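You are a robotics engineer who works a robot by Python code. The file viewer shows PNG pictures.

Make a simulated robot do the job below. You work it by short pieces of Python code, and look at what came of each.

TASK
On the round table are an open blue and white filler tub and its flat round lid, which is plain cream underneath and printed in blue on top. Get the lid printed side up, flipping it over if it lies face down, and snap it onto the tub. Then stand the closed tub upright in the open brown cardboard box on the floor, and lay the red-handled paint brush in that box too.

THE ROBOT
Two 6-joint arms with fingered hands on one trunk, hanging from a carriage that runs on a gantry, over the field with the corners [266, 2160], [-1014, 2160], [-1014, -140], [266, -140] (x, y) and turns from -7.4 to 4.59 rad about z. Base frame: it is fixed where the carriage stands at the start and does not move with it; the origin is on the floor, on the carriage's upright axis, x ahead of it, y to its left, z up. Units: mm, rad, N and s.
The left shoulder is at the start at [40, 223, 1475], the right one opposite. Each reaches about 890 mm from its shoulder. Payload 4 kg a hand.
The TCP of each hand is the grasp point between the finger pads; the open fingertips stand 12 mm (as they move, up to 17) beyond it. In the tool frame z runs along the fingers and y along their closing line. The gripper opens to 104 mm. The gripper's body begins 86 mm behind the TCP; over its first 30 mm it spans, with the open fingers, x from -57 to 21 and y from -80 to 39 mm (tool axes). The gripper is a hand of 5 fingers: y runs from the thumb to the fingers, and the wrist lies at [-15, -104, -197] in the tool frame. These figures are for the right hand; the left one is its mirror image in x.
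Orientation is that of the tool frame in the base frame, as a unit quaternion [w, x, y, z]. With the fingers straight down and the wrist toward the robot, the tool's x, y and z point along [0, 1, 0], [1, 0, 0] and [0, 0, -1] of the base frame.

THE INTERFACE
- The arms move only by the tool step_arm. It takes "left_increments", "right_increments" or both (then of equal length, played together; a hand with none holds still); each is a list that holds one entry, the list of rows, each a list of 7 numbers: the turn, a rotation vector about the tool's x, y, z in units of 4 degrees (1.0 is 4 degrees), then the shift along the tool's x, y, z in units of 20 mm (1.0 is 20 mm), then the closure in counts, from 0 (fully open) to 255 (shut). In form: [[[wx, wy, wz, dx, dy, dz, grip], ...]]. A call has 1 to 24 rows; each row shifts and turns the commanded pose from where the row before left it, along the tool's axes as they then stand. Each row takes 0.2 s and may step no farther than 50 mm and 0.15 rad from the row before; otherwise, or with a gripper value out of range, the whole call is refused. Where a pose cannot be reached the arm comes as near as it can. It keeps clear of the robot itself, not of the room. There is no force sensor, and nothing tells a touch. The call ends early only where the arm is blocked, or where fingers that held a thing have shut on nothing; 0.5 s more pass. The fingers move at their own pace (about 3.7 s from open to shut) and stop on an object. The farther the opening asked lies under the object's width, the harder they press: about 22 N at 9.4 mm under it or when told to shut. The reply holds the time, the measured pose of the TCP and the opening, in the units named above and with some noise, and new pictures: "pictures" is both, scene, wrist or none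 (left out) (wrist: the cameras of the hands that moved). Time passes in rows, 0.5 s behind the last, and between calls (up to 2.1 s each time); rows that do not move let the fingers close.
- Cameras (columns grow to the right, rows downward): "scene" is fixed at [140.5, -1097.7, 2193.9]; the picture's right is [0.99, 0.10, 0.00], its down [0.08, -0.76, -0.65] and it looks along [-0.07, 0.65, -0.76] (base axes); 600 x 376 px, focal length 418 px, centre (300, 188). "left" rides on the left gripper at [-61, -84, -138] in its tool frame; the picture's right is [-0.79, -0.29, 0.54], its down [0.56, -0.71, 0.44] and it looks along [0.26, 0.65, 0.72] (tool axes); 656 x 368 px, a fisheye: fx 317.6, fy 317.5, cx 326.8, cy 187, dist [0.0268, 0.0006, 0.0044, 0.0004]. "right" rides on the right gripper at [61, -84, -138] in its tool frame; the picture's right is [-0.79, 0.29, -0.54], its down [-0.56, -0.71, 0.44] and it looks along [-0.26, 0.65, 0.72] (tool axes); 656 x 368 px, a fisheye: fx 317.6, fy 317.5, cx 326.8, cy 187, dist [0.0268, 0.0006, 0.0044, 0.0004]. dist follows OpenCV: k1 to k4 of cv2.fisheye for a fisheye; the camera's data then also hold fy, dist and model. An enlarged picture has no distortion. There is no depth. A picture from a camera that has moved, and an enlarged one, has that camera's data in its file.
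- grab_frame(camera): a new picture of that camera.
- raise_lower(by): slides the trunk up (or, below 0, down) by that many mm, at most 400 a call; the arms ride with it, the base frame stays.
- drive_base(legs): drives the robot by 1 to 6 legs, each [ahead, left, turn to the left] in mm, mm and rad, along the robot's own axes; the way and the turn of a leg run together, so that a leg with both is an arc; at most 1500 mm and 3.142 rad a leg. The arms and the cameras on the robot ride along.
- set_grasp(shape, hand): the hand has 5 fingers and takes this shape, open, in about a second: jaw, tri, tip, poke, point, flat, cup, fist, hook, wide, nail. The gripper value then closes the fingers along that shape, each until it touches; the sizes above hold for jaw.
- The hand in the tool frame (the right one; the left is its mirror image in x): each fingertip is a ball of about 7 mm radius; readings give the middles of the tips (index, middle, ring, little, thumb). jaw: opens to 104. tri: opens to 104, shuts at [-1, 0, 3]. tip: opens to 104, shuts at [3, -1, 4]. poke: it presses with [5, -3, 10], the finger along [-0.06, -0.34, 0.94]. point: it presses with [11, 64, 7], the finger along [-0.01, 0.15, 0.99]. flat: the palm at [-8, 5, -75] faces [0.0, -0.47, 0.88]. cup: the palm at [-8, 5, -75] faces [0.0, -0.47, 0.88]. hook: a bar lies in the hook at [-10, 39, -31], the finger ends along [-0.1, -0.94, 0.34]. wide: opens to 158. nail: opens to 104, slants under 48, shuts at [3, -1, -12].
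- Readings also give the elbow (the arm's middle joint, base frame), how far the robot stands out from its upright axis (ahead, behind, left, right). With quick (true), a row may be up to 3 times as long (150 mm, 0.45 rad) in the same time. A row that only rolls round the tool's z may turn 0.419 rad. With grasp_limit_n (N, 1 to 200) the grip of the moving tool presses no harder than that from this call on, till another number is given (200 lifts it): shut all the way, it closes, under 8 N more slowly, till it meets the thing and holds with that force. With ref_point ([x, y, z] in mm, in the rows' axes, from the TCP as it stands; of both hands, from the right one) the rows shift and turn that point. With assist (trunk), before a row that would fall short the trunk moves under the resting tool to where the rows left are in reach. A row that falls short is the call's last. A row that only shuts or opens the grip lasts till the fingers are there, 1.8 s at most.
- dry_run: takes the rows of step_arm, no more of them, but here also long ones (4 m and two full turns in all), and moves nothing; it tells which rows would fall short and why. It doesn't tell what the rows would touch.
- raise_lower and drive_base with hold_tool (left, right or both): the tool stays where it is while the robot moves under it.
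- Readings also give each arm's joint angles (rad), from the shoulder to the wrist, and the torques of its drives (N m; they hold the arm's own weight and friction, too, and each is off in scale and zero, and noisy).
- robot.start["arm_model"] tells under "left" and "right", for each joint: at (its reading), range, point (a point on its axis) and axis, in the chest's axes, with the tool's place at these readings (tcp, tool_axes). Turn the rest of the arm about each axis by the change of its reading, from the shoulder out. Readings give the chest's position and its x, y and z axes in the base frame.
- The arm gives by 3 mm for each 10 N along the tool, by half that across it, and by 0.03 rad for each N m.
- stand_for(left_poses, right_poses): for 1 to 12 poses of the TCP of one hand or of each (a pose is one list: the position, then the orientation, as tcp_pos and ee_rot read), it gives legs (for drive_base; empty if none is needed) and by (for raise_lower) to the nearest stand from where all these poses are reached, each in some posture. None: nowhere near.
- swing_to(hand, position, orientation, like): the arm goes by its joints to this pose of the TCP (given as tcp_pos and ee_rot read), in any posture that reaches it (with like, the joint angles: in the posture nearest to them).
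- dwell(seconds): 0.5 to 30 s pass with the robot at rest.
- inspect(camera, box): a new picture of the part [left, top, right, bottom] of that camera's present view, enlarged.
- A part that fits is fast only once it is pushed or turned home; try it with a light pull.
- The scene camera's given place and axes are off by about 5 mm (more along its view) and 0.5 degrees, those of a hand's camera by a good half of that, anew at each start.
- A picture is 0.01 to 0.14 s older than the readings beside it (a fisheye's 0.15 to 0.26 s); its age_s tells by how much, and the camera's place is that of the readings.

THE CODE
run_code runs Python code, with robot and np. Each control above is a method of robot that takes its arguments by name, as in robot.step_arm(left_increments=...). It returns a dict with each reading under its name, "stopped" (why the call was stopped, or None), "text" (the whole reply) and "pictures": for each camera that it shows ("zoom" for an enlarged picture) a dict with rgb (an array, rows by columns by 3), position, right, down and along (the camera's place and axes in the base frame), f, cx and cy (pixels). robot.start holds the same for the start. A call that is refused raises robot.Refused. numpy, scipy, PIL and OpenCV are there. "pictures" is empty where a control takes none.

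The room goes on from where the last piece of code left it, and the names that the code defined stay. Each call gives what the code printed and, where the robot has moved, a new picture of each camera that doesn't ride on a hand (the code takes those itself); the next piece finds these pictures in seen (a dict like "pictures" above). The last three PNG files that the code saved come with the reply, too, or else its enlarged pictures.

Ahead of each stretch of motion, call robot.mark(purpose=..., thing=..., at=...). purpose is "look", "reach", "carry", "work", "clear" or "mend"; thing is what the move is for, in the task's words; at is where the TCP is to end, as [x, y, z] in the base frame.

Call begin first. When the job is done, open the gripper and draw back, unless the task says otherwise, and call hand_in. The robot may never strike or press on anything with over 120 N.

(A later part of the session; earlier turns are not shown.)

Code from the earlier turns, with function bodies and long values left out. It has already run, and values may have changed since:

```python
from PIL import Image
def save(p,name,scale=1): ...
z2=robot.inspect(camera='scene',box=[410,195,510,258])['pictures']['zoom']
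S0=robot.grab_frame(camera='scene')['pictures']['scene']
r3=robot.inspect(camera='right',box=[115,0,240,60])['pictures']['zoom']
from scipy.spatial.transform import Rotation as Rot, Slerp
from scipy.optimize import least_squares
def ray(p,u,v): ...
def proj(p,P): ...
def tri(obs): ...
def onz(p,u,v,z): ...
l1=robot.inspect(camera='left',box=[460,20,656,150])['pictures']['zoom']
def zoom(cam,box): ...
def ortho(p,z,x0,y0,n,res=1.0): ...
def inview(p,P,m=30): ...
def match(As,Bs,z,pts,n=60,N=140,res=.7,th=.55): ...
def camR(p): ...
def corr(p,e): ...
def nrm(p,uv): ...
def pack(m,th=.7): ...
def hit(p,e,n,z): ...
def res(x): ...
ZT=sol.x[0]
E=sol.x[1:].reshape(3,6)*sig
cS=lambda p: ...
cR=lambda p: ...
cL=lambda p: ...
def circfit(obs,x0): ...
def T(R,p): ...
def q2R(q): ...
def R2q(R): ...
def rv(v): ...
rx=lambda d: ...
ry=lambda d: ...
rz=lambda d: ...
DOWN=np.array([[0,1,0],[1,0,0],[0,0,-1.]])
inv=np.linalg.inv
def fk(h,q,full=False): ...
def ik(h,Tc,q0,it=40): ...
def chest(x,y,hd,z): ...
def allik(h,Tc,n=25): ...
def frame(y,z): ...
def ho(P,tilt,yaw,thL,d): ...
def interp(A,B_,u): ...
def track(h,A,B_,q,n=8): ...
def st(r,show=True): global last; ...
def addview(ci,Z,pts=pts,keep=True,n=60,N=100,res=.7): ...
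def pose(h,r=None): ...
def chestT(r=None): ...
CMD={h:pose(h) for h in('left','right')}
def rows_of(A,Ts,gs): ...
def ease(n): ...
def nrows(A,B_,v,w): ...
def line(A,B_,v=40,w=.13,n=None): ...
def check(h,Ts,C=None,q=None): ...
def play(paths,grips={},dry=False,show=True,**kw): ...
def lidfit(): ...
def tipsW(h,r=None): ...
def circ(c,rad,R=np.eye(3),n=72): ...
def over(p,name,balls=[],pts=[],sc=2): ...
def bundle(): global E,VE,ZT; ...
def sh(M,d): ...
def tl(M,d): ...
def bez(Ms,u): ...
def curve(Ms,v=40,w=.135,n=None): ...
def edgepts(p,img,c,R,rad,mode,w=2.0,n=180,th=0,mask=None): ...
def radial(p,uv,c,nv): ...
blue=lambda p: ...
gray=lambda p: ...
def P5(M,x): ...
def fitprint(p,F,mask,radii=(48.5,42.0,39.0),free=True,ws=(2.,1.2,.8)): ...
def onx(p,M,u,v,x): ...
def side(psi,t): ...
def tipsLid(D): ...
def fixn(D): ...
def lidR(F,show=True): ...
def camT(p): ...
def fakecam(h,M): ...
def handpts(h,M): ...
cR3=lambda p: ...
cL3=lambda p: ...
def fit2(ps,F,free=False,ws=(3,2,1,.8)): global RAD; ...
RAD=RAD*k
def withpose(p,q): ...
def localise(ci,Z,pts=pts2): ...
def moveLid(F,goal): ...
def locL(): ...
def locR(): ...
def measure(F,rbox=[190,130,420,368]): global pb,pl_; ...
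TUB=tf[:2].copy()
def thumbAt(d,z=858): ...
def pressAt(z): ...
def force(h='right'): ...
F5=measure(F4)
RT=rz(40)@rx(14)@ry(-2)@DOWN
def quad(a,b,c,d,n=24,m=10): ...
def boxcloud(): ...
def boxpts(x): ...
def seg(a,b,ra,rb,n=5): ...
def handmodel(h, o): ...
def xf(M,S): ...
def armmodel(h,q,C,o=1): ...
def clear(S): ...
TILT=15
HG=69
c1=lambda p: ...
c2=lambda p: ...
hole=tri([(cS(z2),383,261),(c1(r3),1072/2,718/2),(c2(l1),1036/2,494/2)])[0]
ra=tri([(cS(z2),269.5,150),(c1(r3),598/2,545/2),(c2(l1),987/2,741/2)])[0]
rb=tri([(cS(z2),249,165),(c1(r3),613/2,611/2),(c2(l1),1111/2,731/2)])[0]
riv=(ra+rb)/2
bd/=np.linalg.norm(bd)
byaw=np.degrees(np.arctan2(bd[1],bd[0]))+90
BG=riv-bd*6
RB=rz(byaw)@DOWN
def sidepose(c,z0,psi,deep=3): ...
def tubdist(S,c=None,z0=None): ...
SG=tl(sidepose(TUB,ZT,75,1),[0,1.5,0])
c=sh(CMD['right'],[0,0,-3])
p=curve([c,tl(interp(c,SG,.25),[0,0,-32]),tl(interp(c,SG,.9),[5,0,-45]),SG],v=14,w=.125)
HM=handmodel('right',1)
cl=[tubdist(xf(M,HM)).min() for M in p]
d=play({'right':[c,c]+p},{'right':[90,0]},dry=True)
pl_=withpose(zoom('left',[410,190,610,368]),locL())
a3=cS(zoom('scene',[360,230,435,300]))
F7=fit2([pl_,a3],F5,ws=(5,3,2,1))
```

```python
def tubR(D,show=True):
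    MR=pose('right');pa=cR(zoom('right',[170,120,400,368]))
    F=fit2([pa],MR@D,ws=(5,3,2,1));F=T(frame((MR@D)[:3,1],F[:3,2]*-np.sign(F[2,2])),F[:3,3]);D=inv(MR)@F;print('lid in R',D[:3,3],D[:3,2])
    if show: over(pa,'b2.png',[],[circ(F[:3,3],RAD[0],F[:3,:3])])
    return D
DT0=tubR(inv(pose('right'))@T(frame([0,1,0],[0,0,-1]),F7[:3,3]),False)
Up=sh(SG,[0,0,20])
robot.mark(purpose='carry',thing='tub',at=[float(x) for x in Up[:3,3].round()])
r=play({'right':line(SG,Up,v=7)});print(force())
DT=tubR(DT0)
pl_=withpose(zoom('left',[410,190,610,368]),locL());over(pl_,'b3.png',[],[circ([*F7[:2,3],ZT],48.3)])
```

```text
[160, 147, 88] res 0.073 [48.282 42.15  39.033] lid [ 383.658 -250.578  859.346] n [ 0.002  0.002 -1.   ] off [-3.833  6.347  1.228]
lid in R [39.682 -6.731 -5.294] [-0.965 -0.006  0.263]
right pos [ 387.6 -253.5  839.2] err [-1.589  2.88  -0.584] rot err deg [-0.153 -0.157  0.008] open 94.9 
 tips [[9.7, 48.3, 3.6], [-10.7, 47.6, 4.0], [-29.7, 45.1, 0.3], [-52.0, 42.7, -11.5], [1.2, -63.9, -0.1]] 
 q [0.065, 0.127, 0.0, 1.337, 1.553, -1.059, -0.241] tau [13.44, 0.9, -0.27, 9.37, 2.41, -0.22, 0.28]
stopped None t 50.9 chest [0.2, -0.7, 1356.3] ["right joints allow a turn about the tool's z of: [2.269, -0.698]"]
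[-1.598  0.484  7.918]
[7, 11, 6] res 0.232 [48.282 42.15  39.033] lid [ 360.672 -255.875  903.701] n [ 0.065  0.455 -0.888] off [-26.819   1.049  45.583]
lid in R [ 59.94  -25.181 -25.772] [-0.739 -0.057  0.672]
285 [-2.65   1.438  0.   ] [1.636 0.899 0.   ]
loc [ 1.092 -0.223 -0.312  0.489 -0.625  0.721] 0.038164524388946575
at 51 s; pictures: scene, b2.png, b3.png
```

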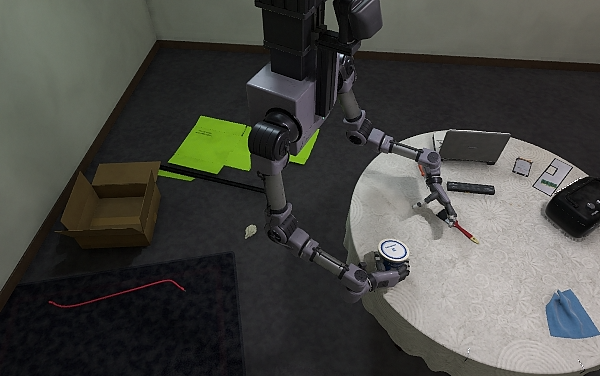

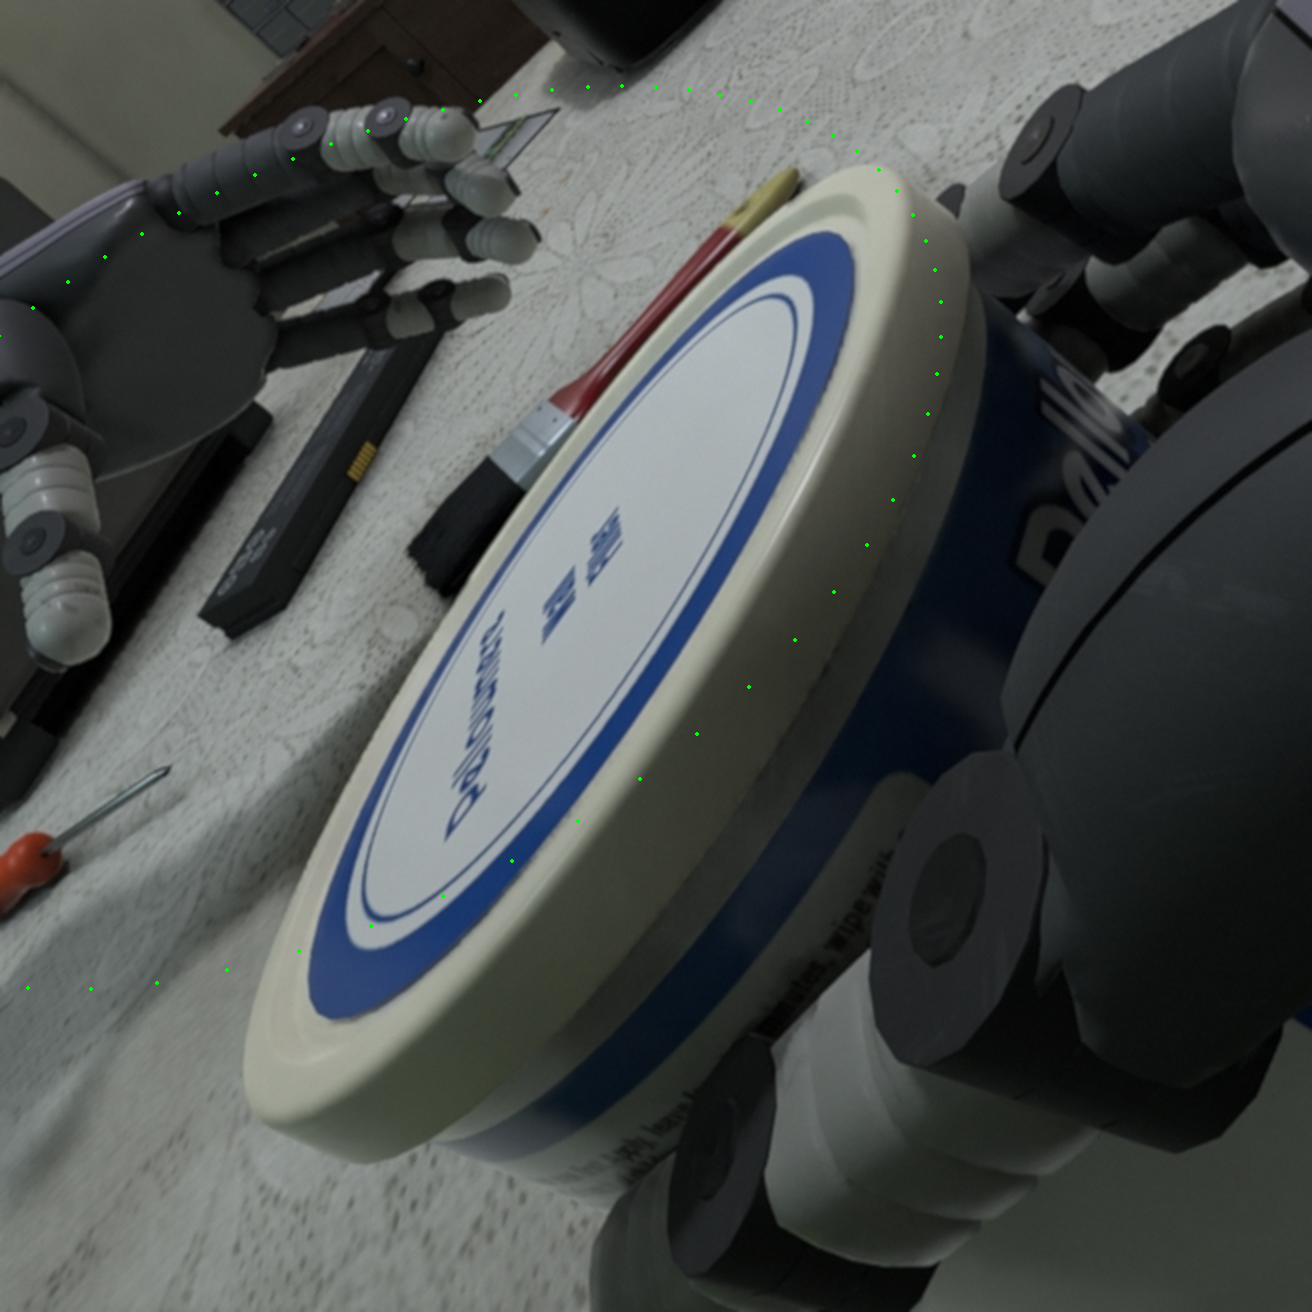

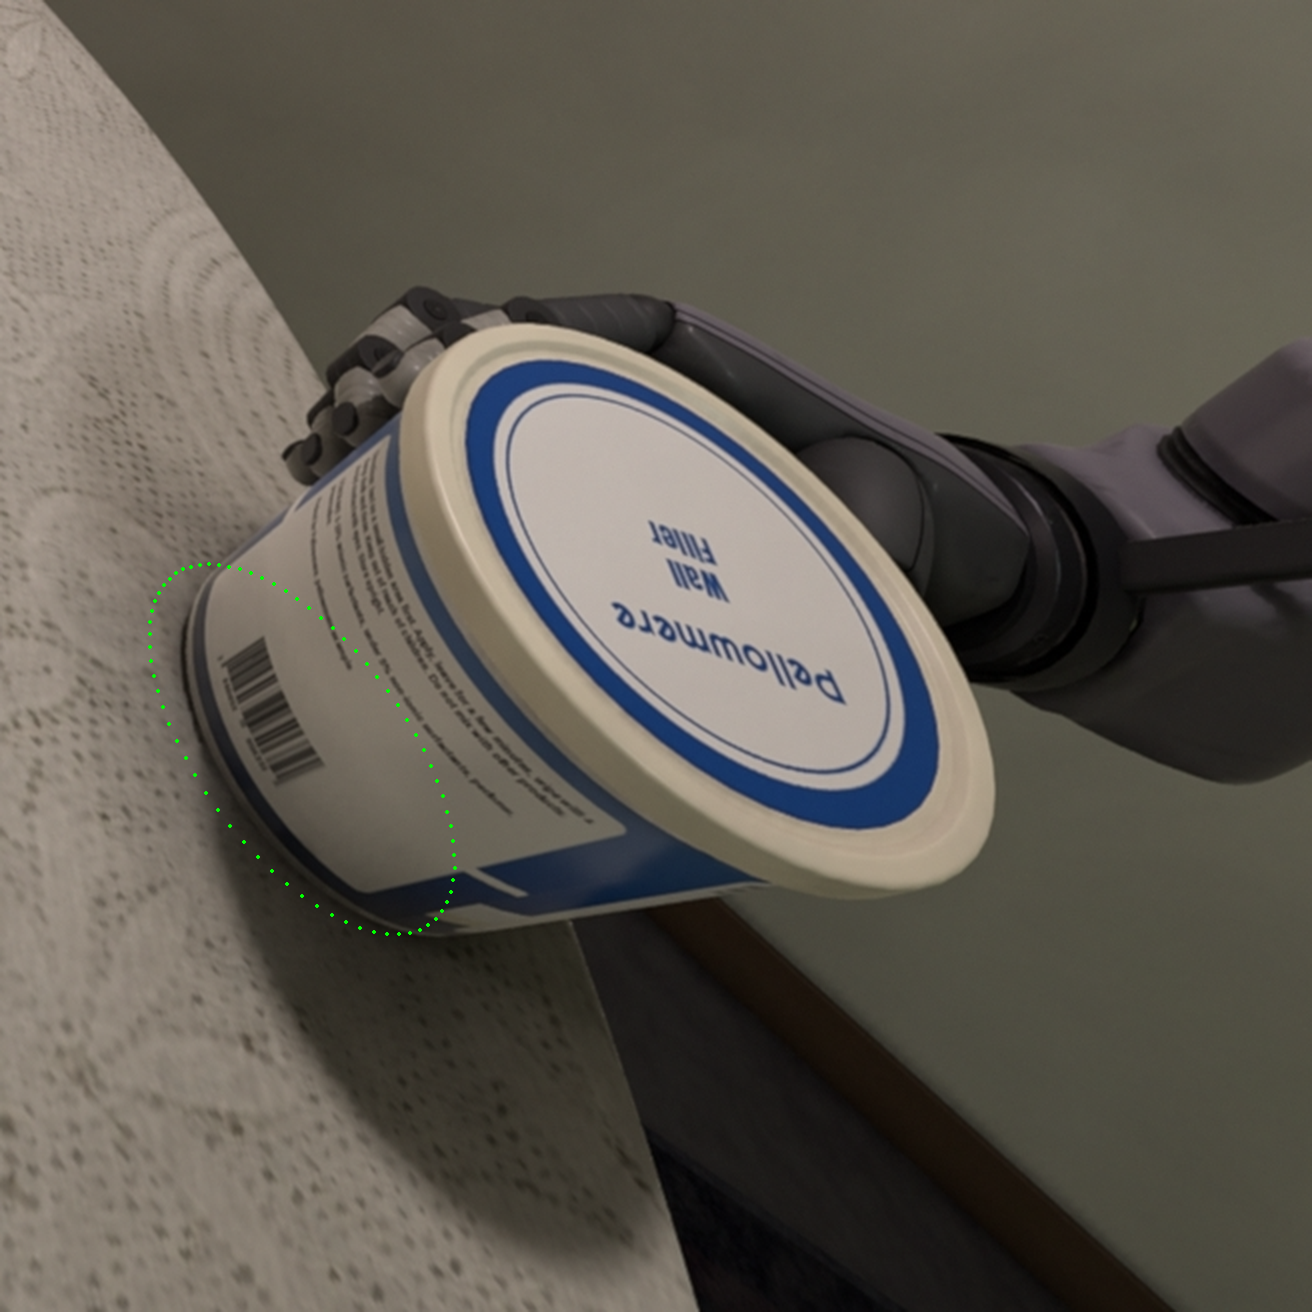

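```python
pa=cR(zoom('right',[170,120,400,368]))
ua=np.array([(825,231),(855,280),(760,520),(600,770),(345,1020),(308,975),(420,700),(620,400)])/2
ul=np.array([(545,360),(466,440),(560,640),(850,828),(938,745),(850,570),(700,425)])/2
F=sh(F7,[0,10,15]);so=least_squares(lambda x:np.r_[radial(pa,ua,P5(F,x)[:3,3],P5(F,x)[:3,2]),radial(pl_,ul,P5(F,x)[:3,3],P5(F,x)[:3,2])]-RAD[0],np.zeros(5),x_scale=[1,1,1,.01,.01]);F=P5(F,so.x)
a3=cS(zoom('scene',[360,225,435,295]));save(a3,'a3.png',2)
F8=fit2([pl_,a3],F);DT=tubR(inv(pose('right'))@F)
def tubinfo(F):
    b=circ(tl(F,[0,0,109.3])[:3,3],48.3,F[:3,:3]);print('tilt',np.degrees(np.arccos(abs(F[2,2]))),'bottom z',b[:,2].min(),b[:,2].max());tipsLid(inv(pose('right'))@F)
tubinfo(F8);tubinfo(pose('right')@DT)
```

```text
[180, 135, 17, 59, 55, 3] res 0.143 [48.282 42.15  39.033] lid [ 382.521 -233.98   867.416] n [-0.052 -0.207 -0.977] off [-4.97  22.945  9.298]
[129, 121, 39] res 0.113 [48.282 42.15  39.033] lid [ 380.762 -234.485  866.345] n [-0.054 -0.215 -0.975] off [-6.728 22.44   8.227]
lid in R [ 30.57  -11.433   8.941] [-0.999  0.     0.041]
tilt 12.308462985264766 bottom z 750.3330497281243 770.9237956811858
r [58.578 57.95  56.289 58.234 55.191] z [21.851 42.246 61.042 82.737 30.112] ang [132.137 132.807 137.816 150.807 -66.438]
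tilt 12.782987784307698 bottom z 749.0678208389493 770.4400484908251
r [60.051 59.4   57.606 59.12  53.456] z [20.639 41.038 59.872 81.675 28.977] ang [131.135 131.615 136.314 148.937 -65.803]
at 51 s; pictures: a3.png, b2.png
```

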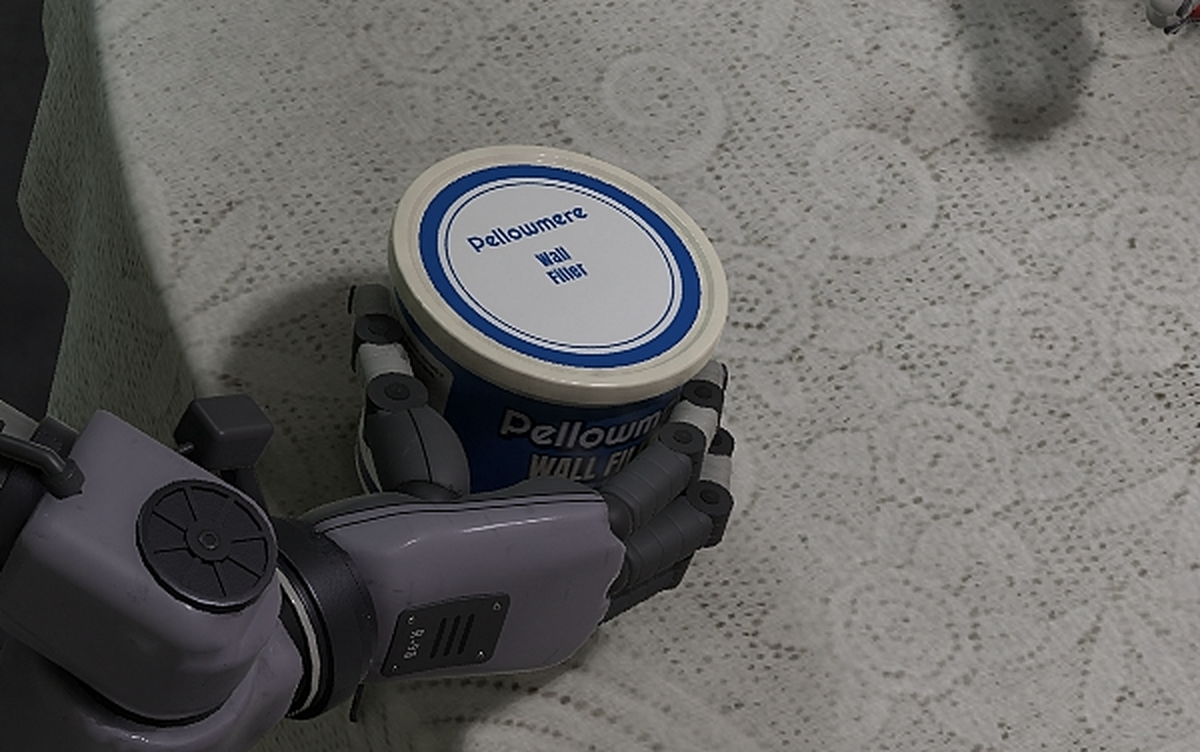

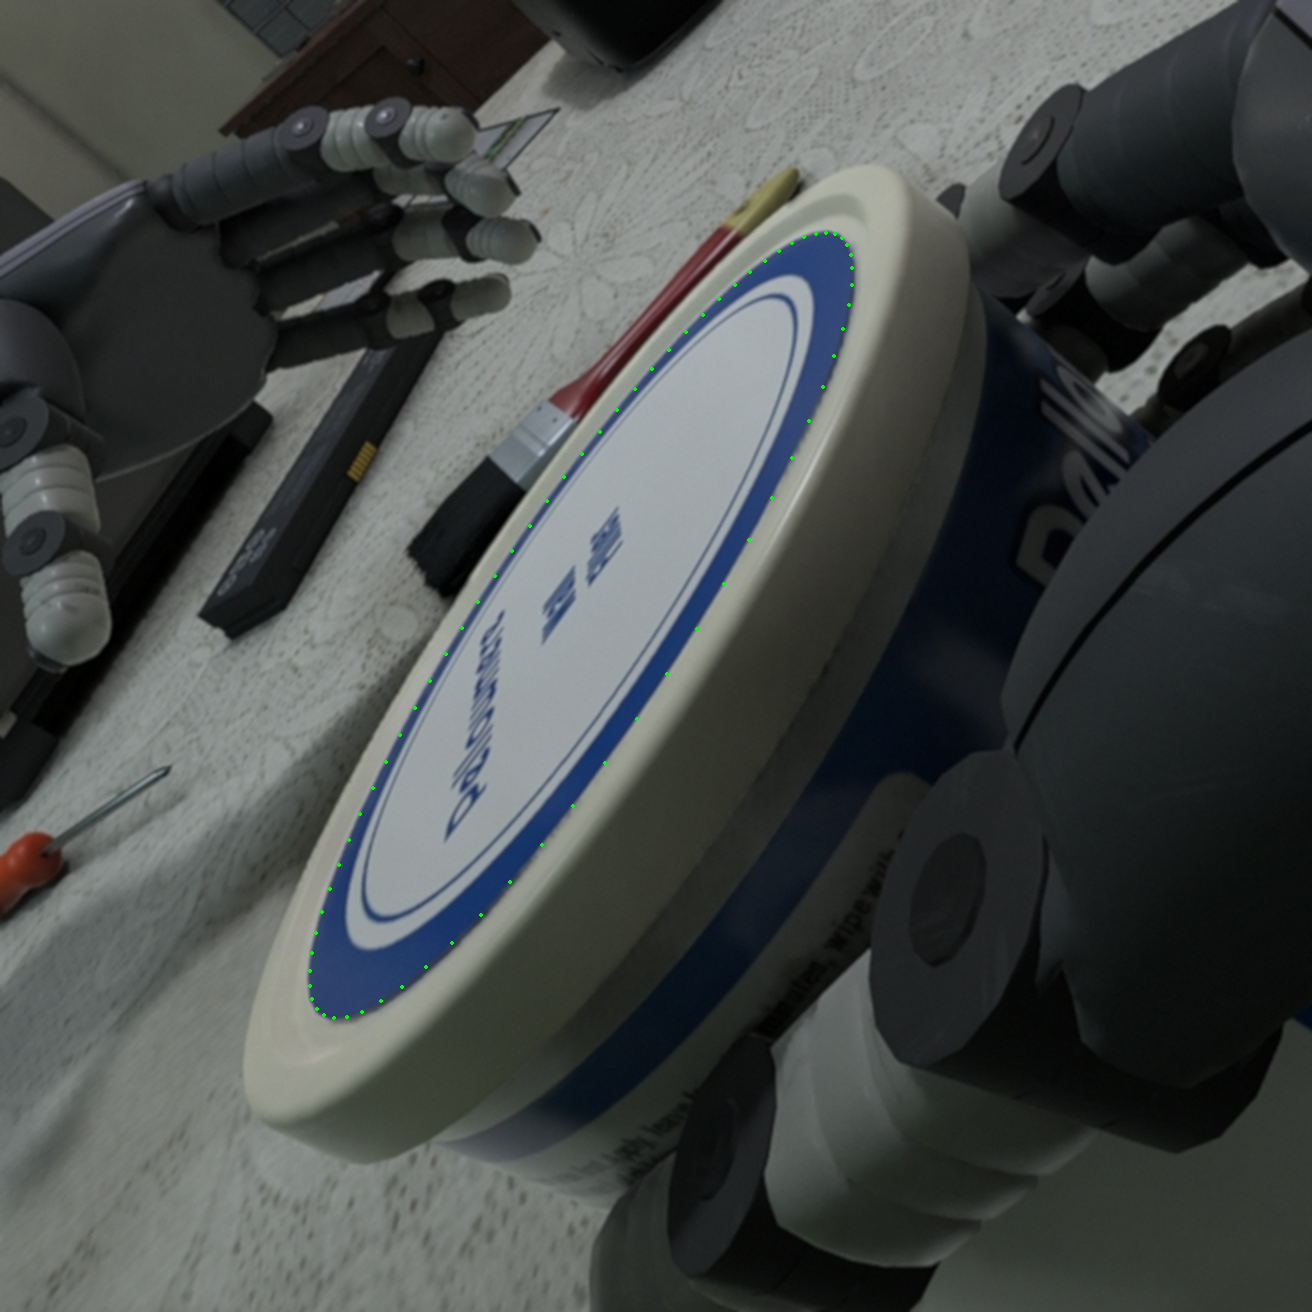

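```python
pa=cS(zoom('scene',[350,230,450,310]))
print('open')
for n,u_,v_,x in [('ttip',315,255,0),('tIP',357,270,9),('tMCP',394,323,13),('tbulge',452,385,3),('tbulge2',430,345,3),('itip',750,368,14),('iDIP',733,380,21),('iPIP',686,405,21),('iMCP',580,432,11),('mDIP',740,430,-2),('mPIP',701,467,-1),('palm',540,402,10)]: print(n,onx(pa,SG,u_/2,v_/2,x).round())
print('closed1');pa=cS(zoom('scene',[360,230,435,300]))
for n,u_,v_,x in [('ttip',352,285,0),('tIP',372,310,9),('tMCP',401,374,13),('itip',722,362,11),('iDIP',708,375,18),('iPIP',672,412,19),('mDIP',715,423,-2),('mPIP',707,483,-1)]: print(n,onx(pa,SG,u_/2,v_/2,x).round())
print('closed2');pa=a3
for n,u_,v_,x in [('ttip',372,300,0),('tIP',376,328,9),('tMCP',397,392,13),('itip',708,380,10),('iDIP',705,392,17),('iPIP',681,437,19),('mDIP',718,441,-2),('mPIP',709,497,-1)]: print(n,onx(pa,pose('right'),u_/2,v_/2,x).round())
for TILT,HG in [(15,69),(10,70),(10,74),(6,72),(6,76)]:
    print(TILT,HG,[(dp,round(tubdist(xf(sidepose(TUB,ZT,75,dp),handmodel('right',1))).min(),1),int(tubdist(xf(sidepose(TUB,ZT,75,dp),handmodel('right',1))).argmin())) for dp in (6,9,12,15)],'low',round((lambda S:(S[:,2]-S[:,3]).min()-ZT)(xf(sidepose(TUB,ZT,75,10),handmodel('right',1)))))
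save(a3,'a3.png')
```

```text
open
ttip [  0. -87. -15.]
tIP [  9. -69. -26.]
tMCP [ 13. -49. -52.]
tbulge [  3. -22. -65.]
tbulge2 [  3. -34. -47.]
itip [ 14.  84. -16.]
iDIP [ 21.  78. -33.]
iPIP [ 21.  63. -54.]
iMCP [ 11.  29. -76.]
mDIP [ -2.  87. -34.]
mPIP [ -1.  76. -61.]
palm [ 10.  12. -66.]
closed1
ttip [  0. -71.  -4.]
tIP [  9. -61. -23.]
tMCP [ 13. -46. -53.]
itip [11. 56.  4.]
iDIP [ 18.  52. -12.]
iPIP [ 19.  43. -36.]
mDIP [ -2.  59. -12.]
mPIP [ -1.  61. -43.]
closed2
ttip [  0. -66.  -0.]
tIP [  9. -61. -23.]
tMCP [ 13. -48. -55.]
itip [10. 50.  1.]
iDIP [ 17.  49. -13.]
iPIP [ 19.  45. -40.]
mDIP [ -2.  58. -13.]
mPIP [ -1.  59. -42.]
15 69 [(6, np.float64(0.8), 12), (9, np.float64(-1.2), 13), (12, np.float64(-3.6), 13), (15, np.float64(-5.6), 13)] low 14
10 70 [(6, np.float64(4.6), 12), (9, np.float64(2.7), 12), (12, np.float64(0.3), 12), (15, np.float64(-2.0), 12)] low 10
10 74 [(6, np.float64(2.5), 12), (9, np.float64(0.3), 12), (12, np.float64(-1.6), 12), (15, np.float64(-3.6), 13)] low 14
6 72 [(6, np.float64(6.3), 12), (9, np.float64(3.9), 12), (12, np.float64(1.5), 12), (15, np.float64(-0.9), 12)] low 9
6 76 [(6, np.float64(4.6), 12), (9, np.float64(2.6), 12), (12, np.float64(0.8), 12), (15, np.float64(-1.1), 12)] low 13
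at 51 s; pictures: a3.png
```

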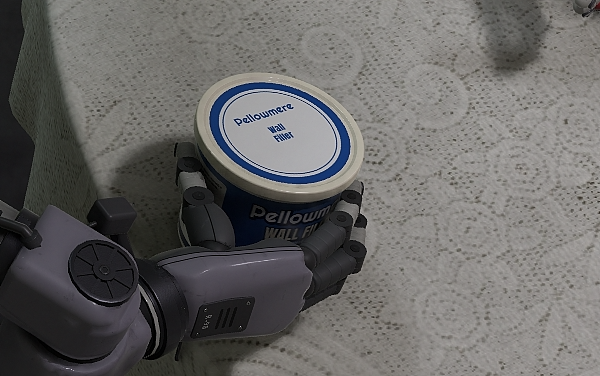

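```python
Up2=T(side(75,8),Up[:3,3]+[0,0,12])
robot.mark(purpose='carry',thing='tub',at=[float(x) for x in Up2[:3,3].round()])
r=play({'right':line(Up,Up2,v=6,w=.04)});print(force())
DT1=tubR(DT);tubinfo(pose('right')@DT1)
pl_=withpose(zoom('left',[420,190,620,368]),locL());over(pl_,'b3.png',[],[circ([*F7[:2,3],ZT],48.3)])
```

```text
right pos [ 387.6 -256.6  852.1] err [-1.589 -0.22   0.316] rot err deg [ 0.13  -0.028  0.023] open 95.8 
 tips [[9.7, 48.3, 3.6], [-9.5, 47.8, 5.2], [-29.5, 46.1, 1.4], [-51.6, 39.9, -11.9], [-1.4, -62.8, -0.5]] 
 q [0.087, 0.152, 0.0, 1.271, 1.709, -1.098, -0.264] tau [14.3, 1.74, -0.37, 8.66, 2.69, -0.51, 0.34]
stopped None t 52.6 chest [0.2, -0.7, 1356.3] ["right joints allow a turn about the tool's z of: [2.269, -0.524]"]
[-0.315 -0.819  7.525]
[113, 122, 35] res 0.062 [48.282 42.15  39.033] lid [ 381.591 -239.407  882.253] n [-0.038 -0.082 -0.996] off [-5.9   17.517 24.136]
lid in R [ 31.929 -10.252  10.787] [-0.999 -0.015  0.048]
tilt 5.1658606380168575 bottom z 769.048561232285 777.7463350984694
r [59.451 59.154 58.581 57.913 53.62 ] z [20.969 40.23  60.045 81.567 33.533] ang [133.206 132.593 137.395 152.684 -68.682]
287 [-2.549  1.581  0.   ] [1.602 0.913 0.   ]
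loc [ 1.211 -0.177 -0.297  0.511 -0.591  0.651] 0.039094955581447266
at 53 s; pictures: scene, b2.png, b3.png
```

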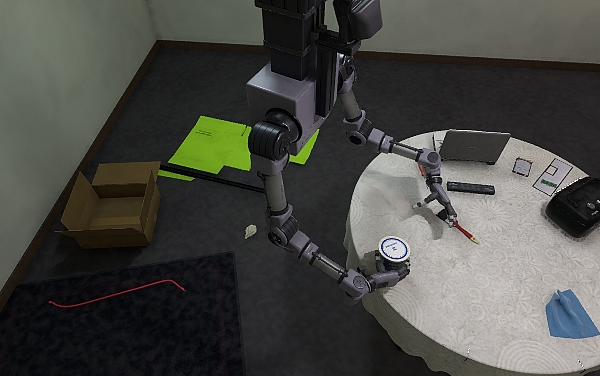

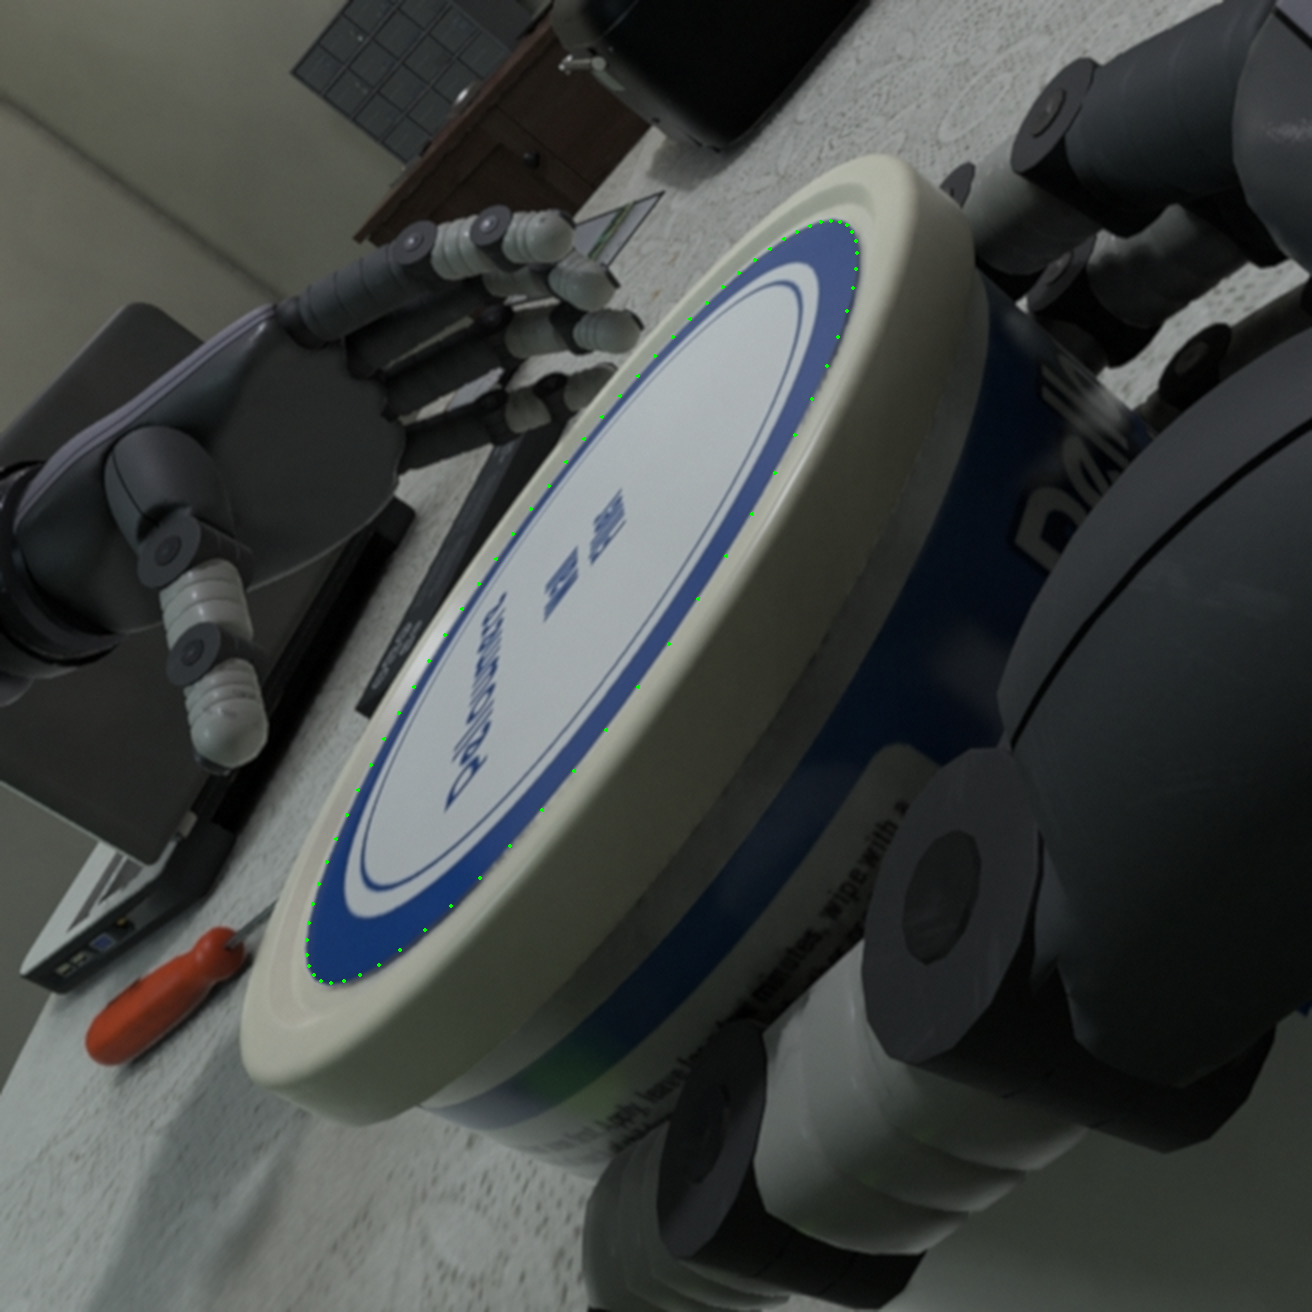

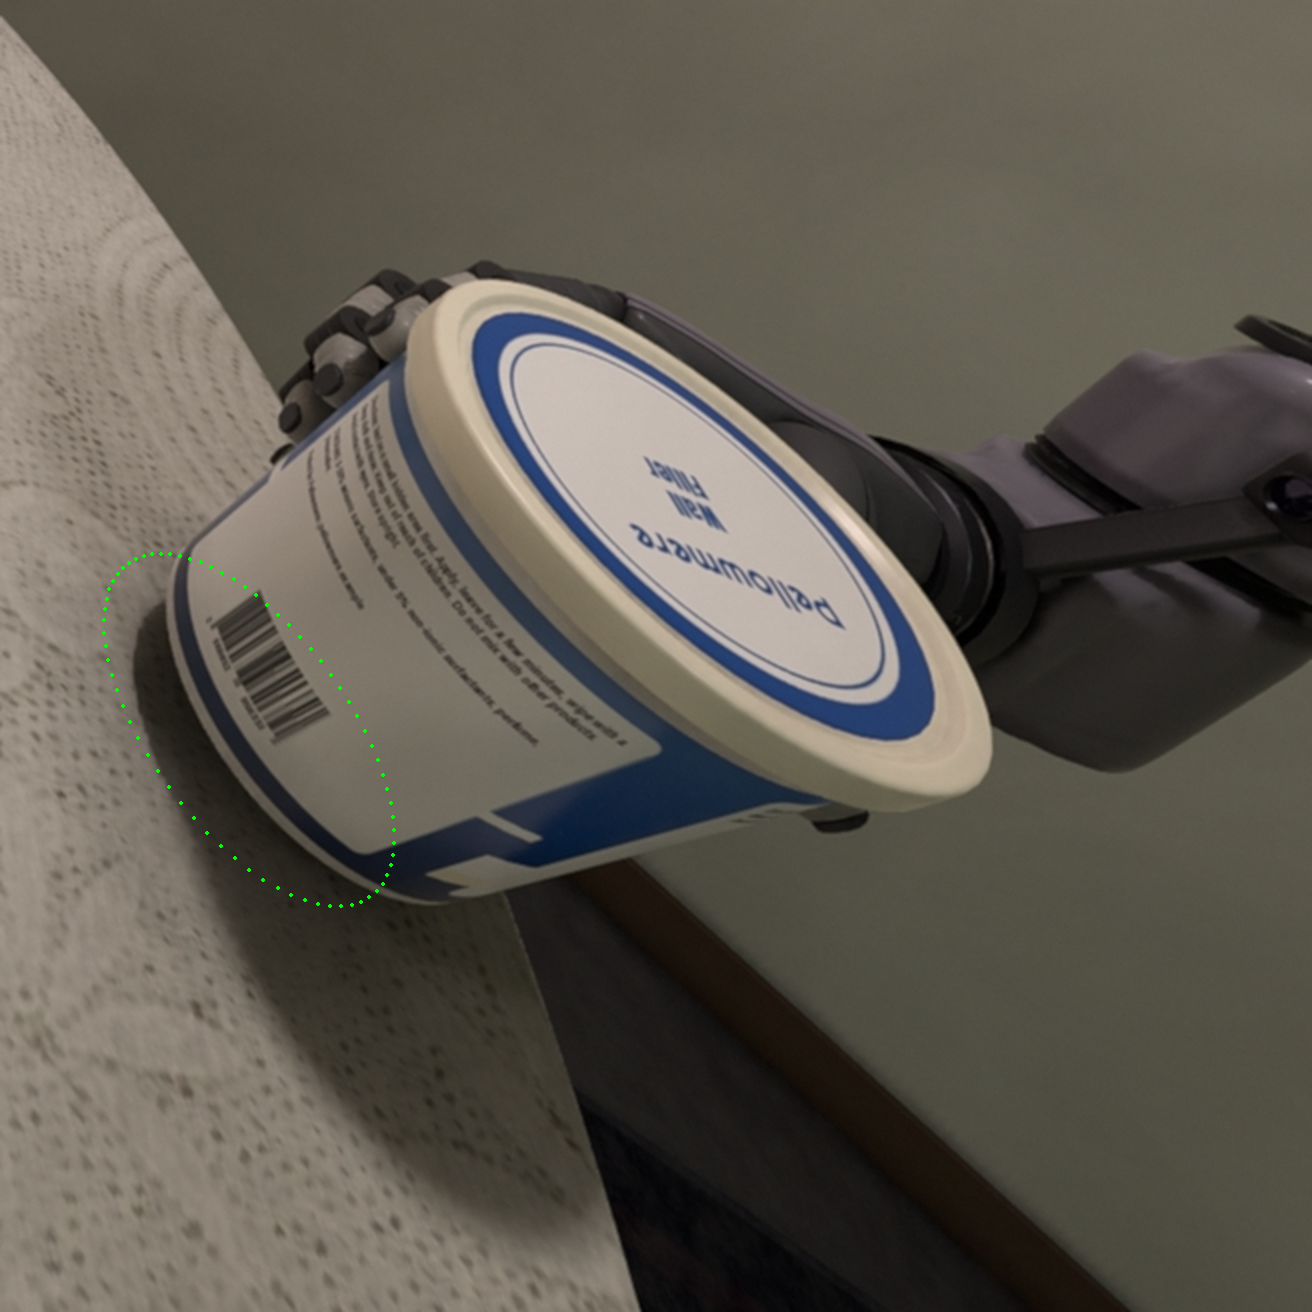

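```python
Bh=T(RB,BG+[0,0,25])
p=curve([CMD['left'],sh(interp(CMD['left'],Bh,.75),[0,0,25]),Bh],v=30,w=.14);check('left',p)
HL=handmodel('left',.5);print([round((xf(M,HL)[:,2]-HL[:,3]).min()-ZT) for M in p])
d=play({'left':p+[T(RB,BG)]},{'left':145},dry=True)
if 'every row' in d['text']:
    robot.mark(purpose='reach',thing='paint brush',at=[float(x) for x in BG.round()])
    r=play({'left':p},{'left':145});print(r['right_fingertips'],r['right_opening'])
    DT2=tubR(DT1);tubinfo(pose('right')@DT2)
    Lb=robot.grab_frame(camera='left')['pictures']['left'];over(cL(Lb),'l.png',tipsW('left'),[np.array([ra,rb,hole]),tipsW('left')-[0,0,25]])
```

```text
left rows 14 margin 0.237 err 0.0001 [ 0.569 -0.162  0.     0.62  -0.849 -1.116  1.594]
[65, 64, 62, 61, 60, 60, 57, 55, 53, 51, 49, 44, 39, 36]
every row is in reach
left fingertips at the last pose, as now bent (base frame): [[717.0, 47.0, 767.0], [701.0, 64.0, 766.0], [685.0, 80.0, 770.0], [663.0, 94.0, 789.0], [598.0, -48.0, 767.0]]
left pos [653.3   5.5 785.2] err [ 0.816  1.6   -1.584] rot err deg [ 0.09   0.211 -0.024] open 69.1 
 tips [[-9.0, 41.2, 3.9], [10.1, 41.3, 3.6], [29.7, 42.3, -0.2], [52.3, 41.2, -13.1], [-0.2, -41.8, 3.4]] 
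 q [0.572, -0.159, 0.0, 0.62, -0.843, -1.117, 1.592] tau [19.2, -1.47, -0.48, 5.84, -1.59, -0.11, 0.44]
stopped None t 55.9 chest [0.2, -0.6, 1356.3] ["left joints allow a turn about the tool's z of: [2.269, -0.349]"]
[[10.2, 49.9, 4.1], [-9.5, 47.8, 5.2], [-29.5, 46.1, 1.4], [-51.5, 39.2, -10.8], [0.2, -63.1, -0.7]] 95.6
[118, 126, 34] res 0.082 [48.282 42.15  39.033] lid [ 381.795 -239.286  881.794] n [-0.034 -0.078 -0.996] off [-5.695 17.638 23.676]
lid in R [31.561 -9.912 10.742] [-0.999 -0.013  0.053]
tilt 4.903695707430893 bottom z 768.7664485303322 777.0222266353254
r [60.573 58.732 58.147 56.436 54.389] z [20.218 39.974 59.766 81.179 31.389] ang [132.58  132.752 137.681 152.525 -68.692]
at 56 s; pictures: scene, b2.png, l.png
```

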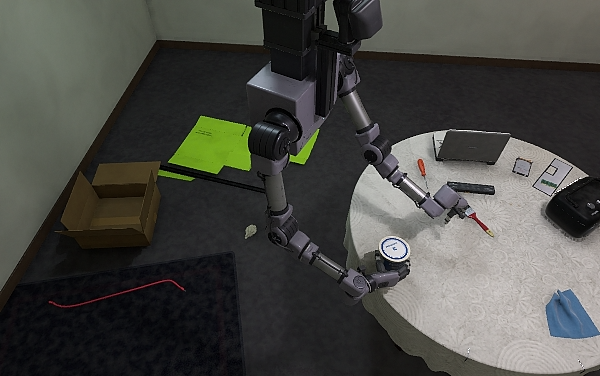

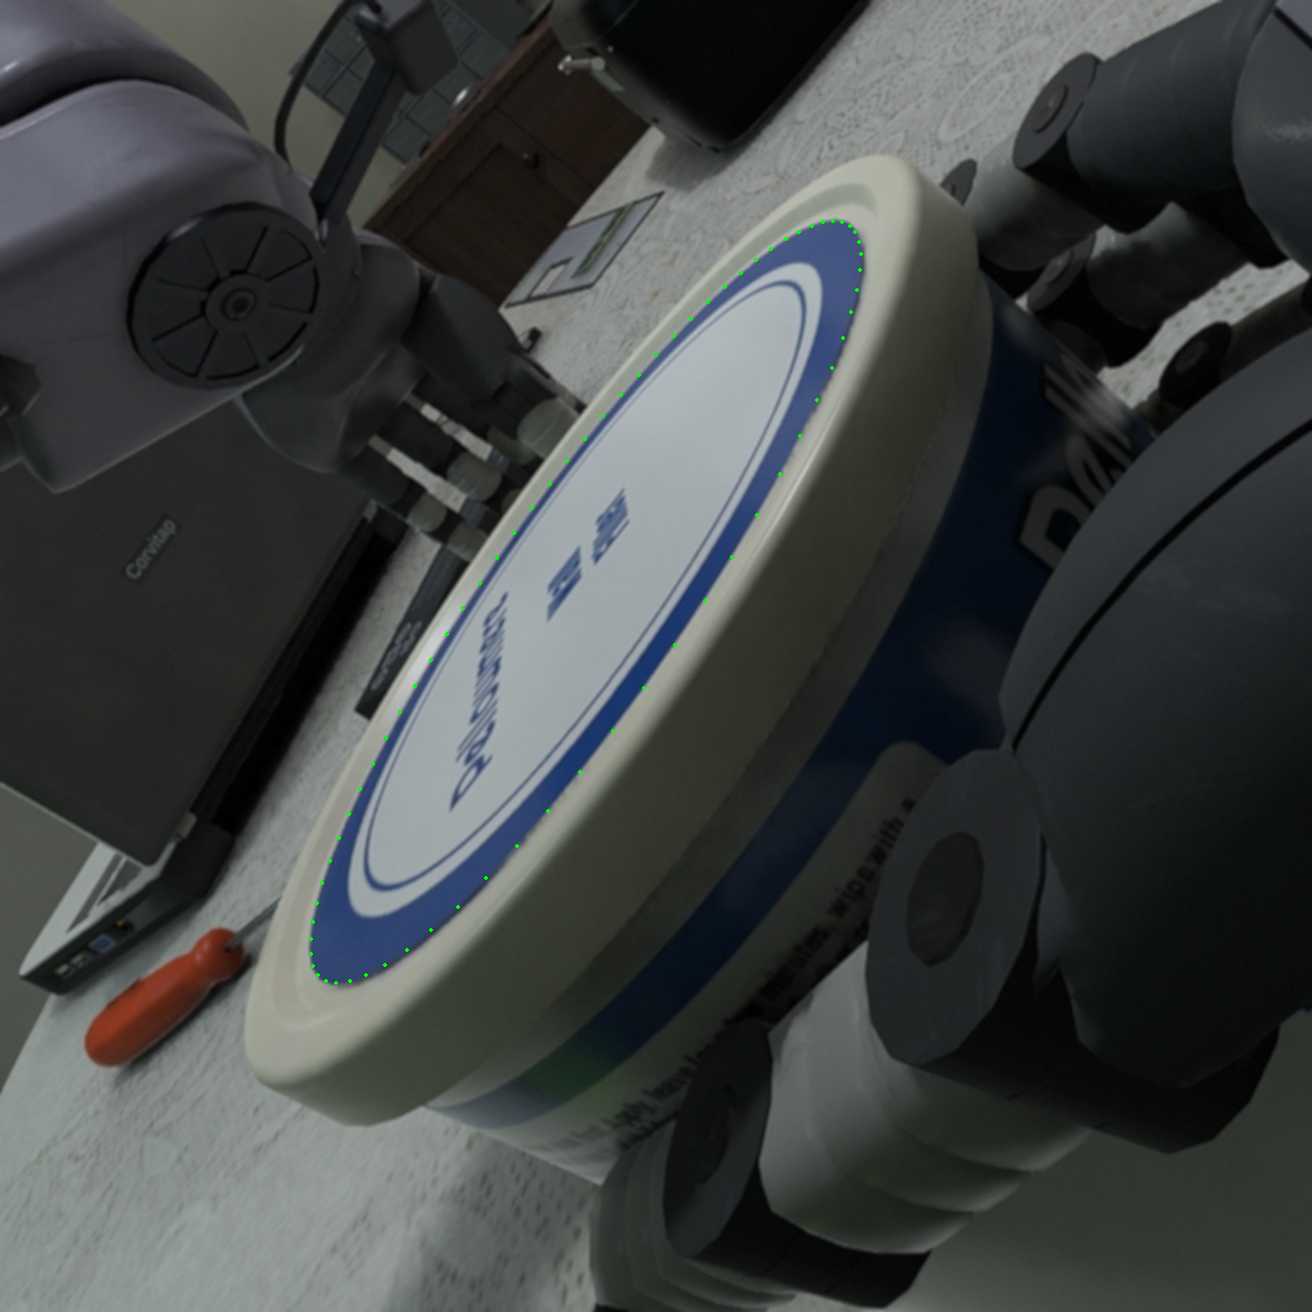

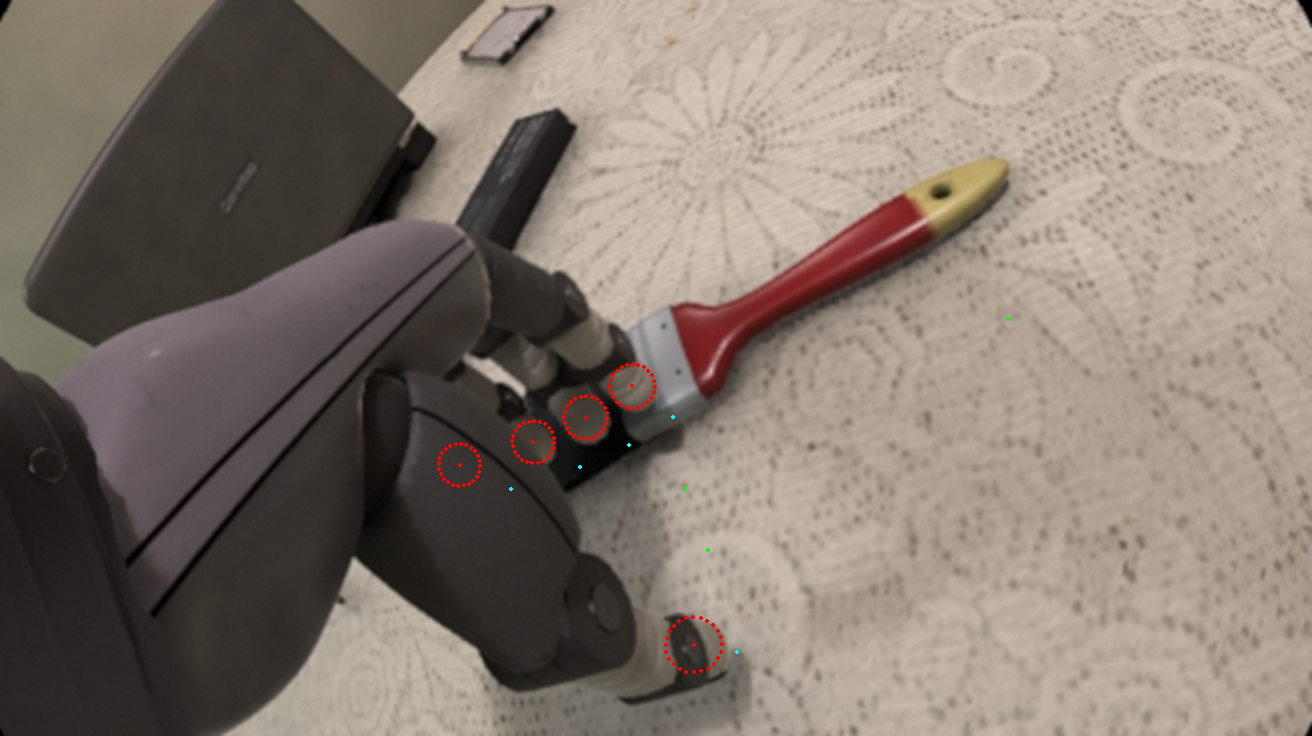

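```python
e1=zoom('left',[270,50,520,260]);save(e1,'e1.png',2)
e2=zoom('scene',[425,180,525,250]);save(e2,'e2.png',2)
pc=cL(Lb)
ra2=onz(pc,664/2,326/2,ra[2]);rb2=onz(pc,678/2,372/2,rb[2]);hole2=onz(pc,941/2,191/2,hole[2]);print(ra2,rb2,hole2,hole2-hole,(ra2+rb2)/2-riv,np.linalg.norm(hole2-(ra2+rb2)/2),np.linalg.norm(hole-riv))
Sn=robot.grab_frame(camera='scene')['pictures']['scene']
Image.fromarray(np.clip(np.abs(Sn['rgb'].astype(int)-S0['rgb'])*3,0,255).astype(np.uint8)).resize((1200,752)).save('d.png')
```

```text
[720.101  38.823 764.394] [702.762  25.331 764.58 ] [777.839 -51.884 762.484] [47.405 26.338  0.   ] [54.817 32.529  0.   ] 107.06736012796246 107.24478595592342
at 56 s; pictures: e1.png, e2.png, d.png
```

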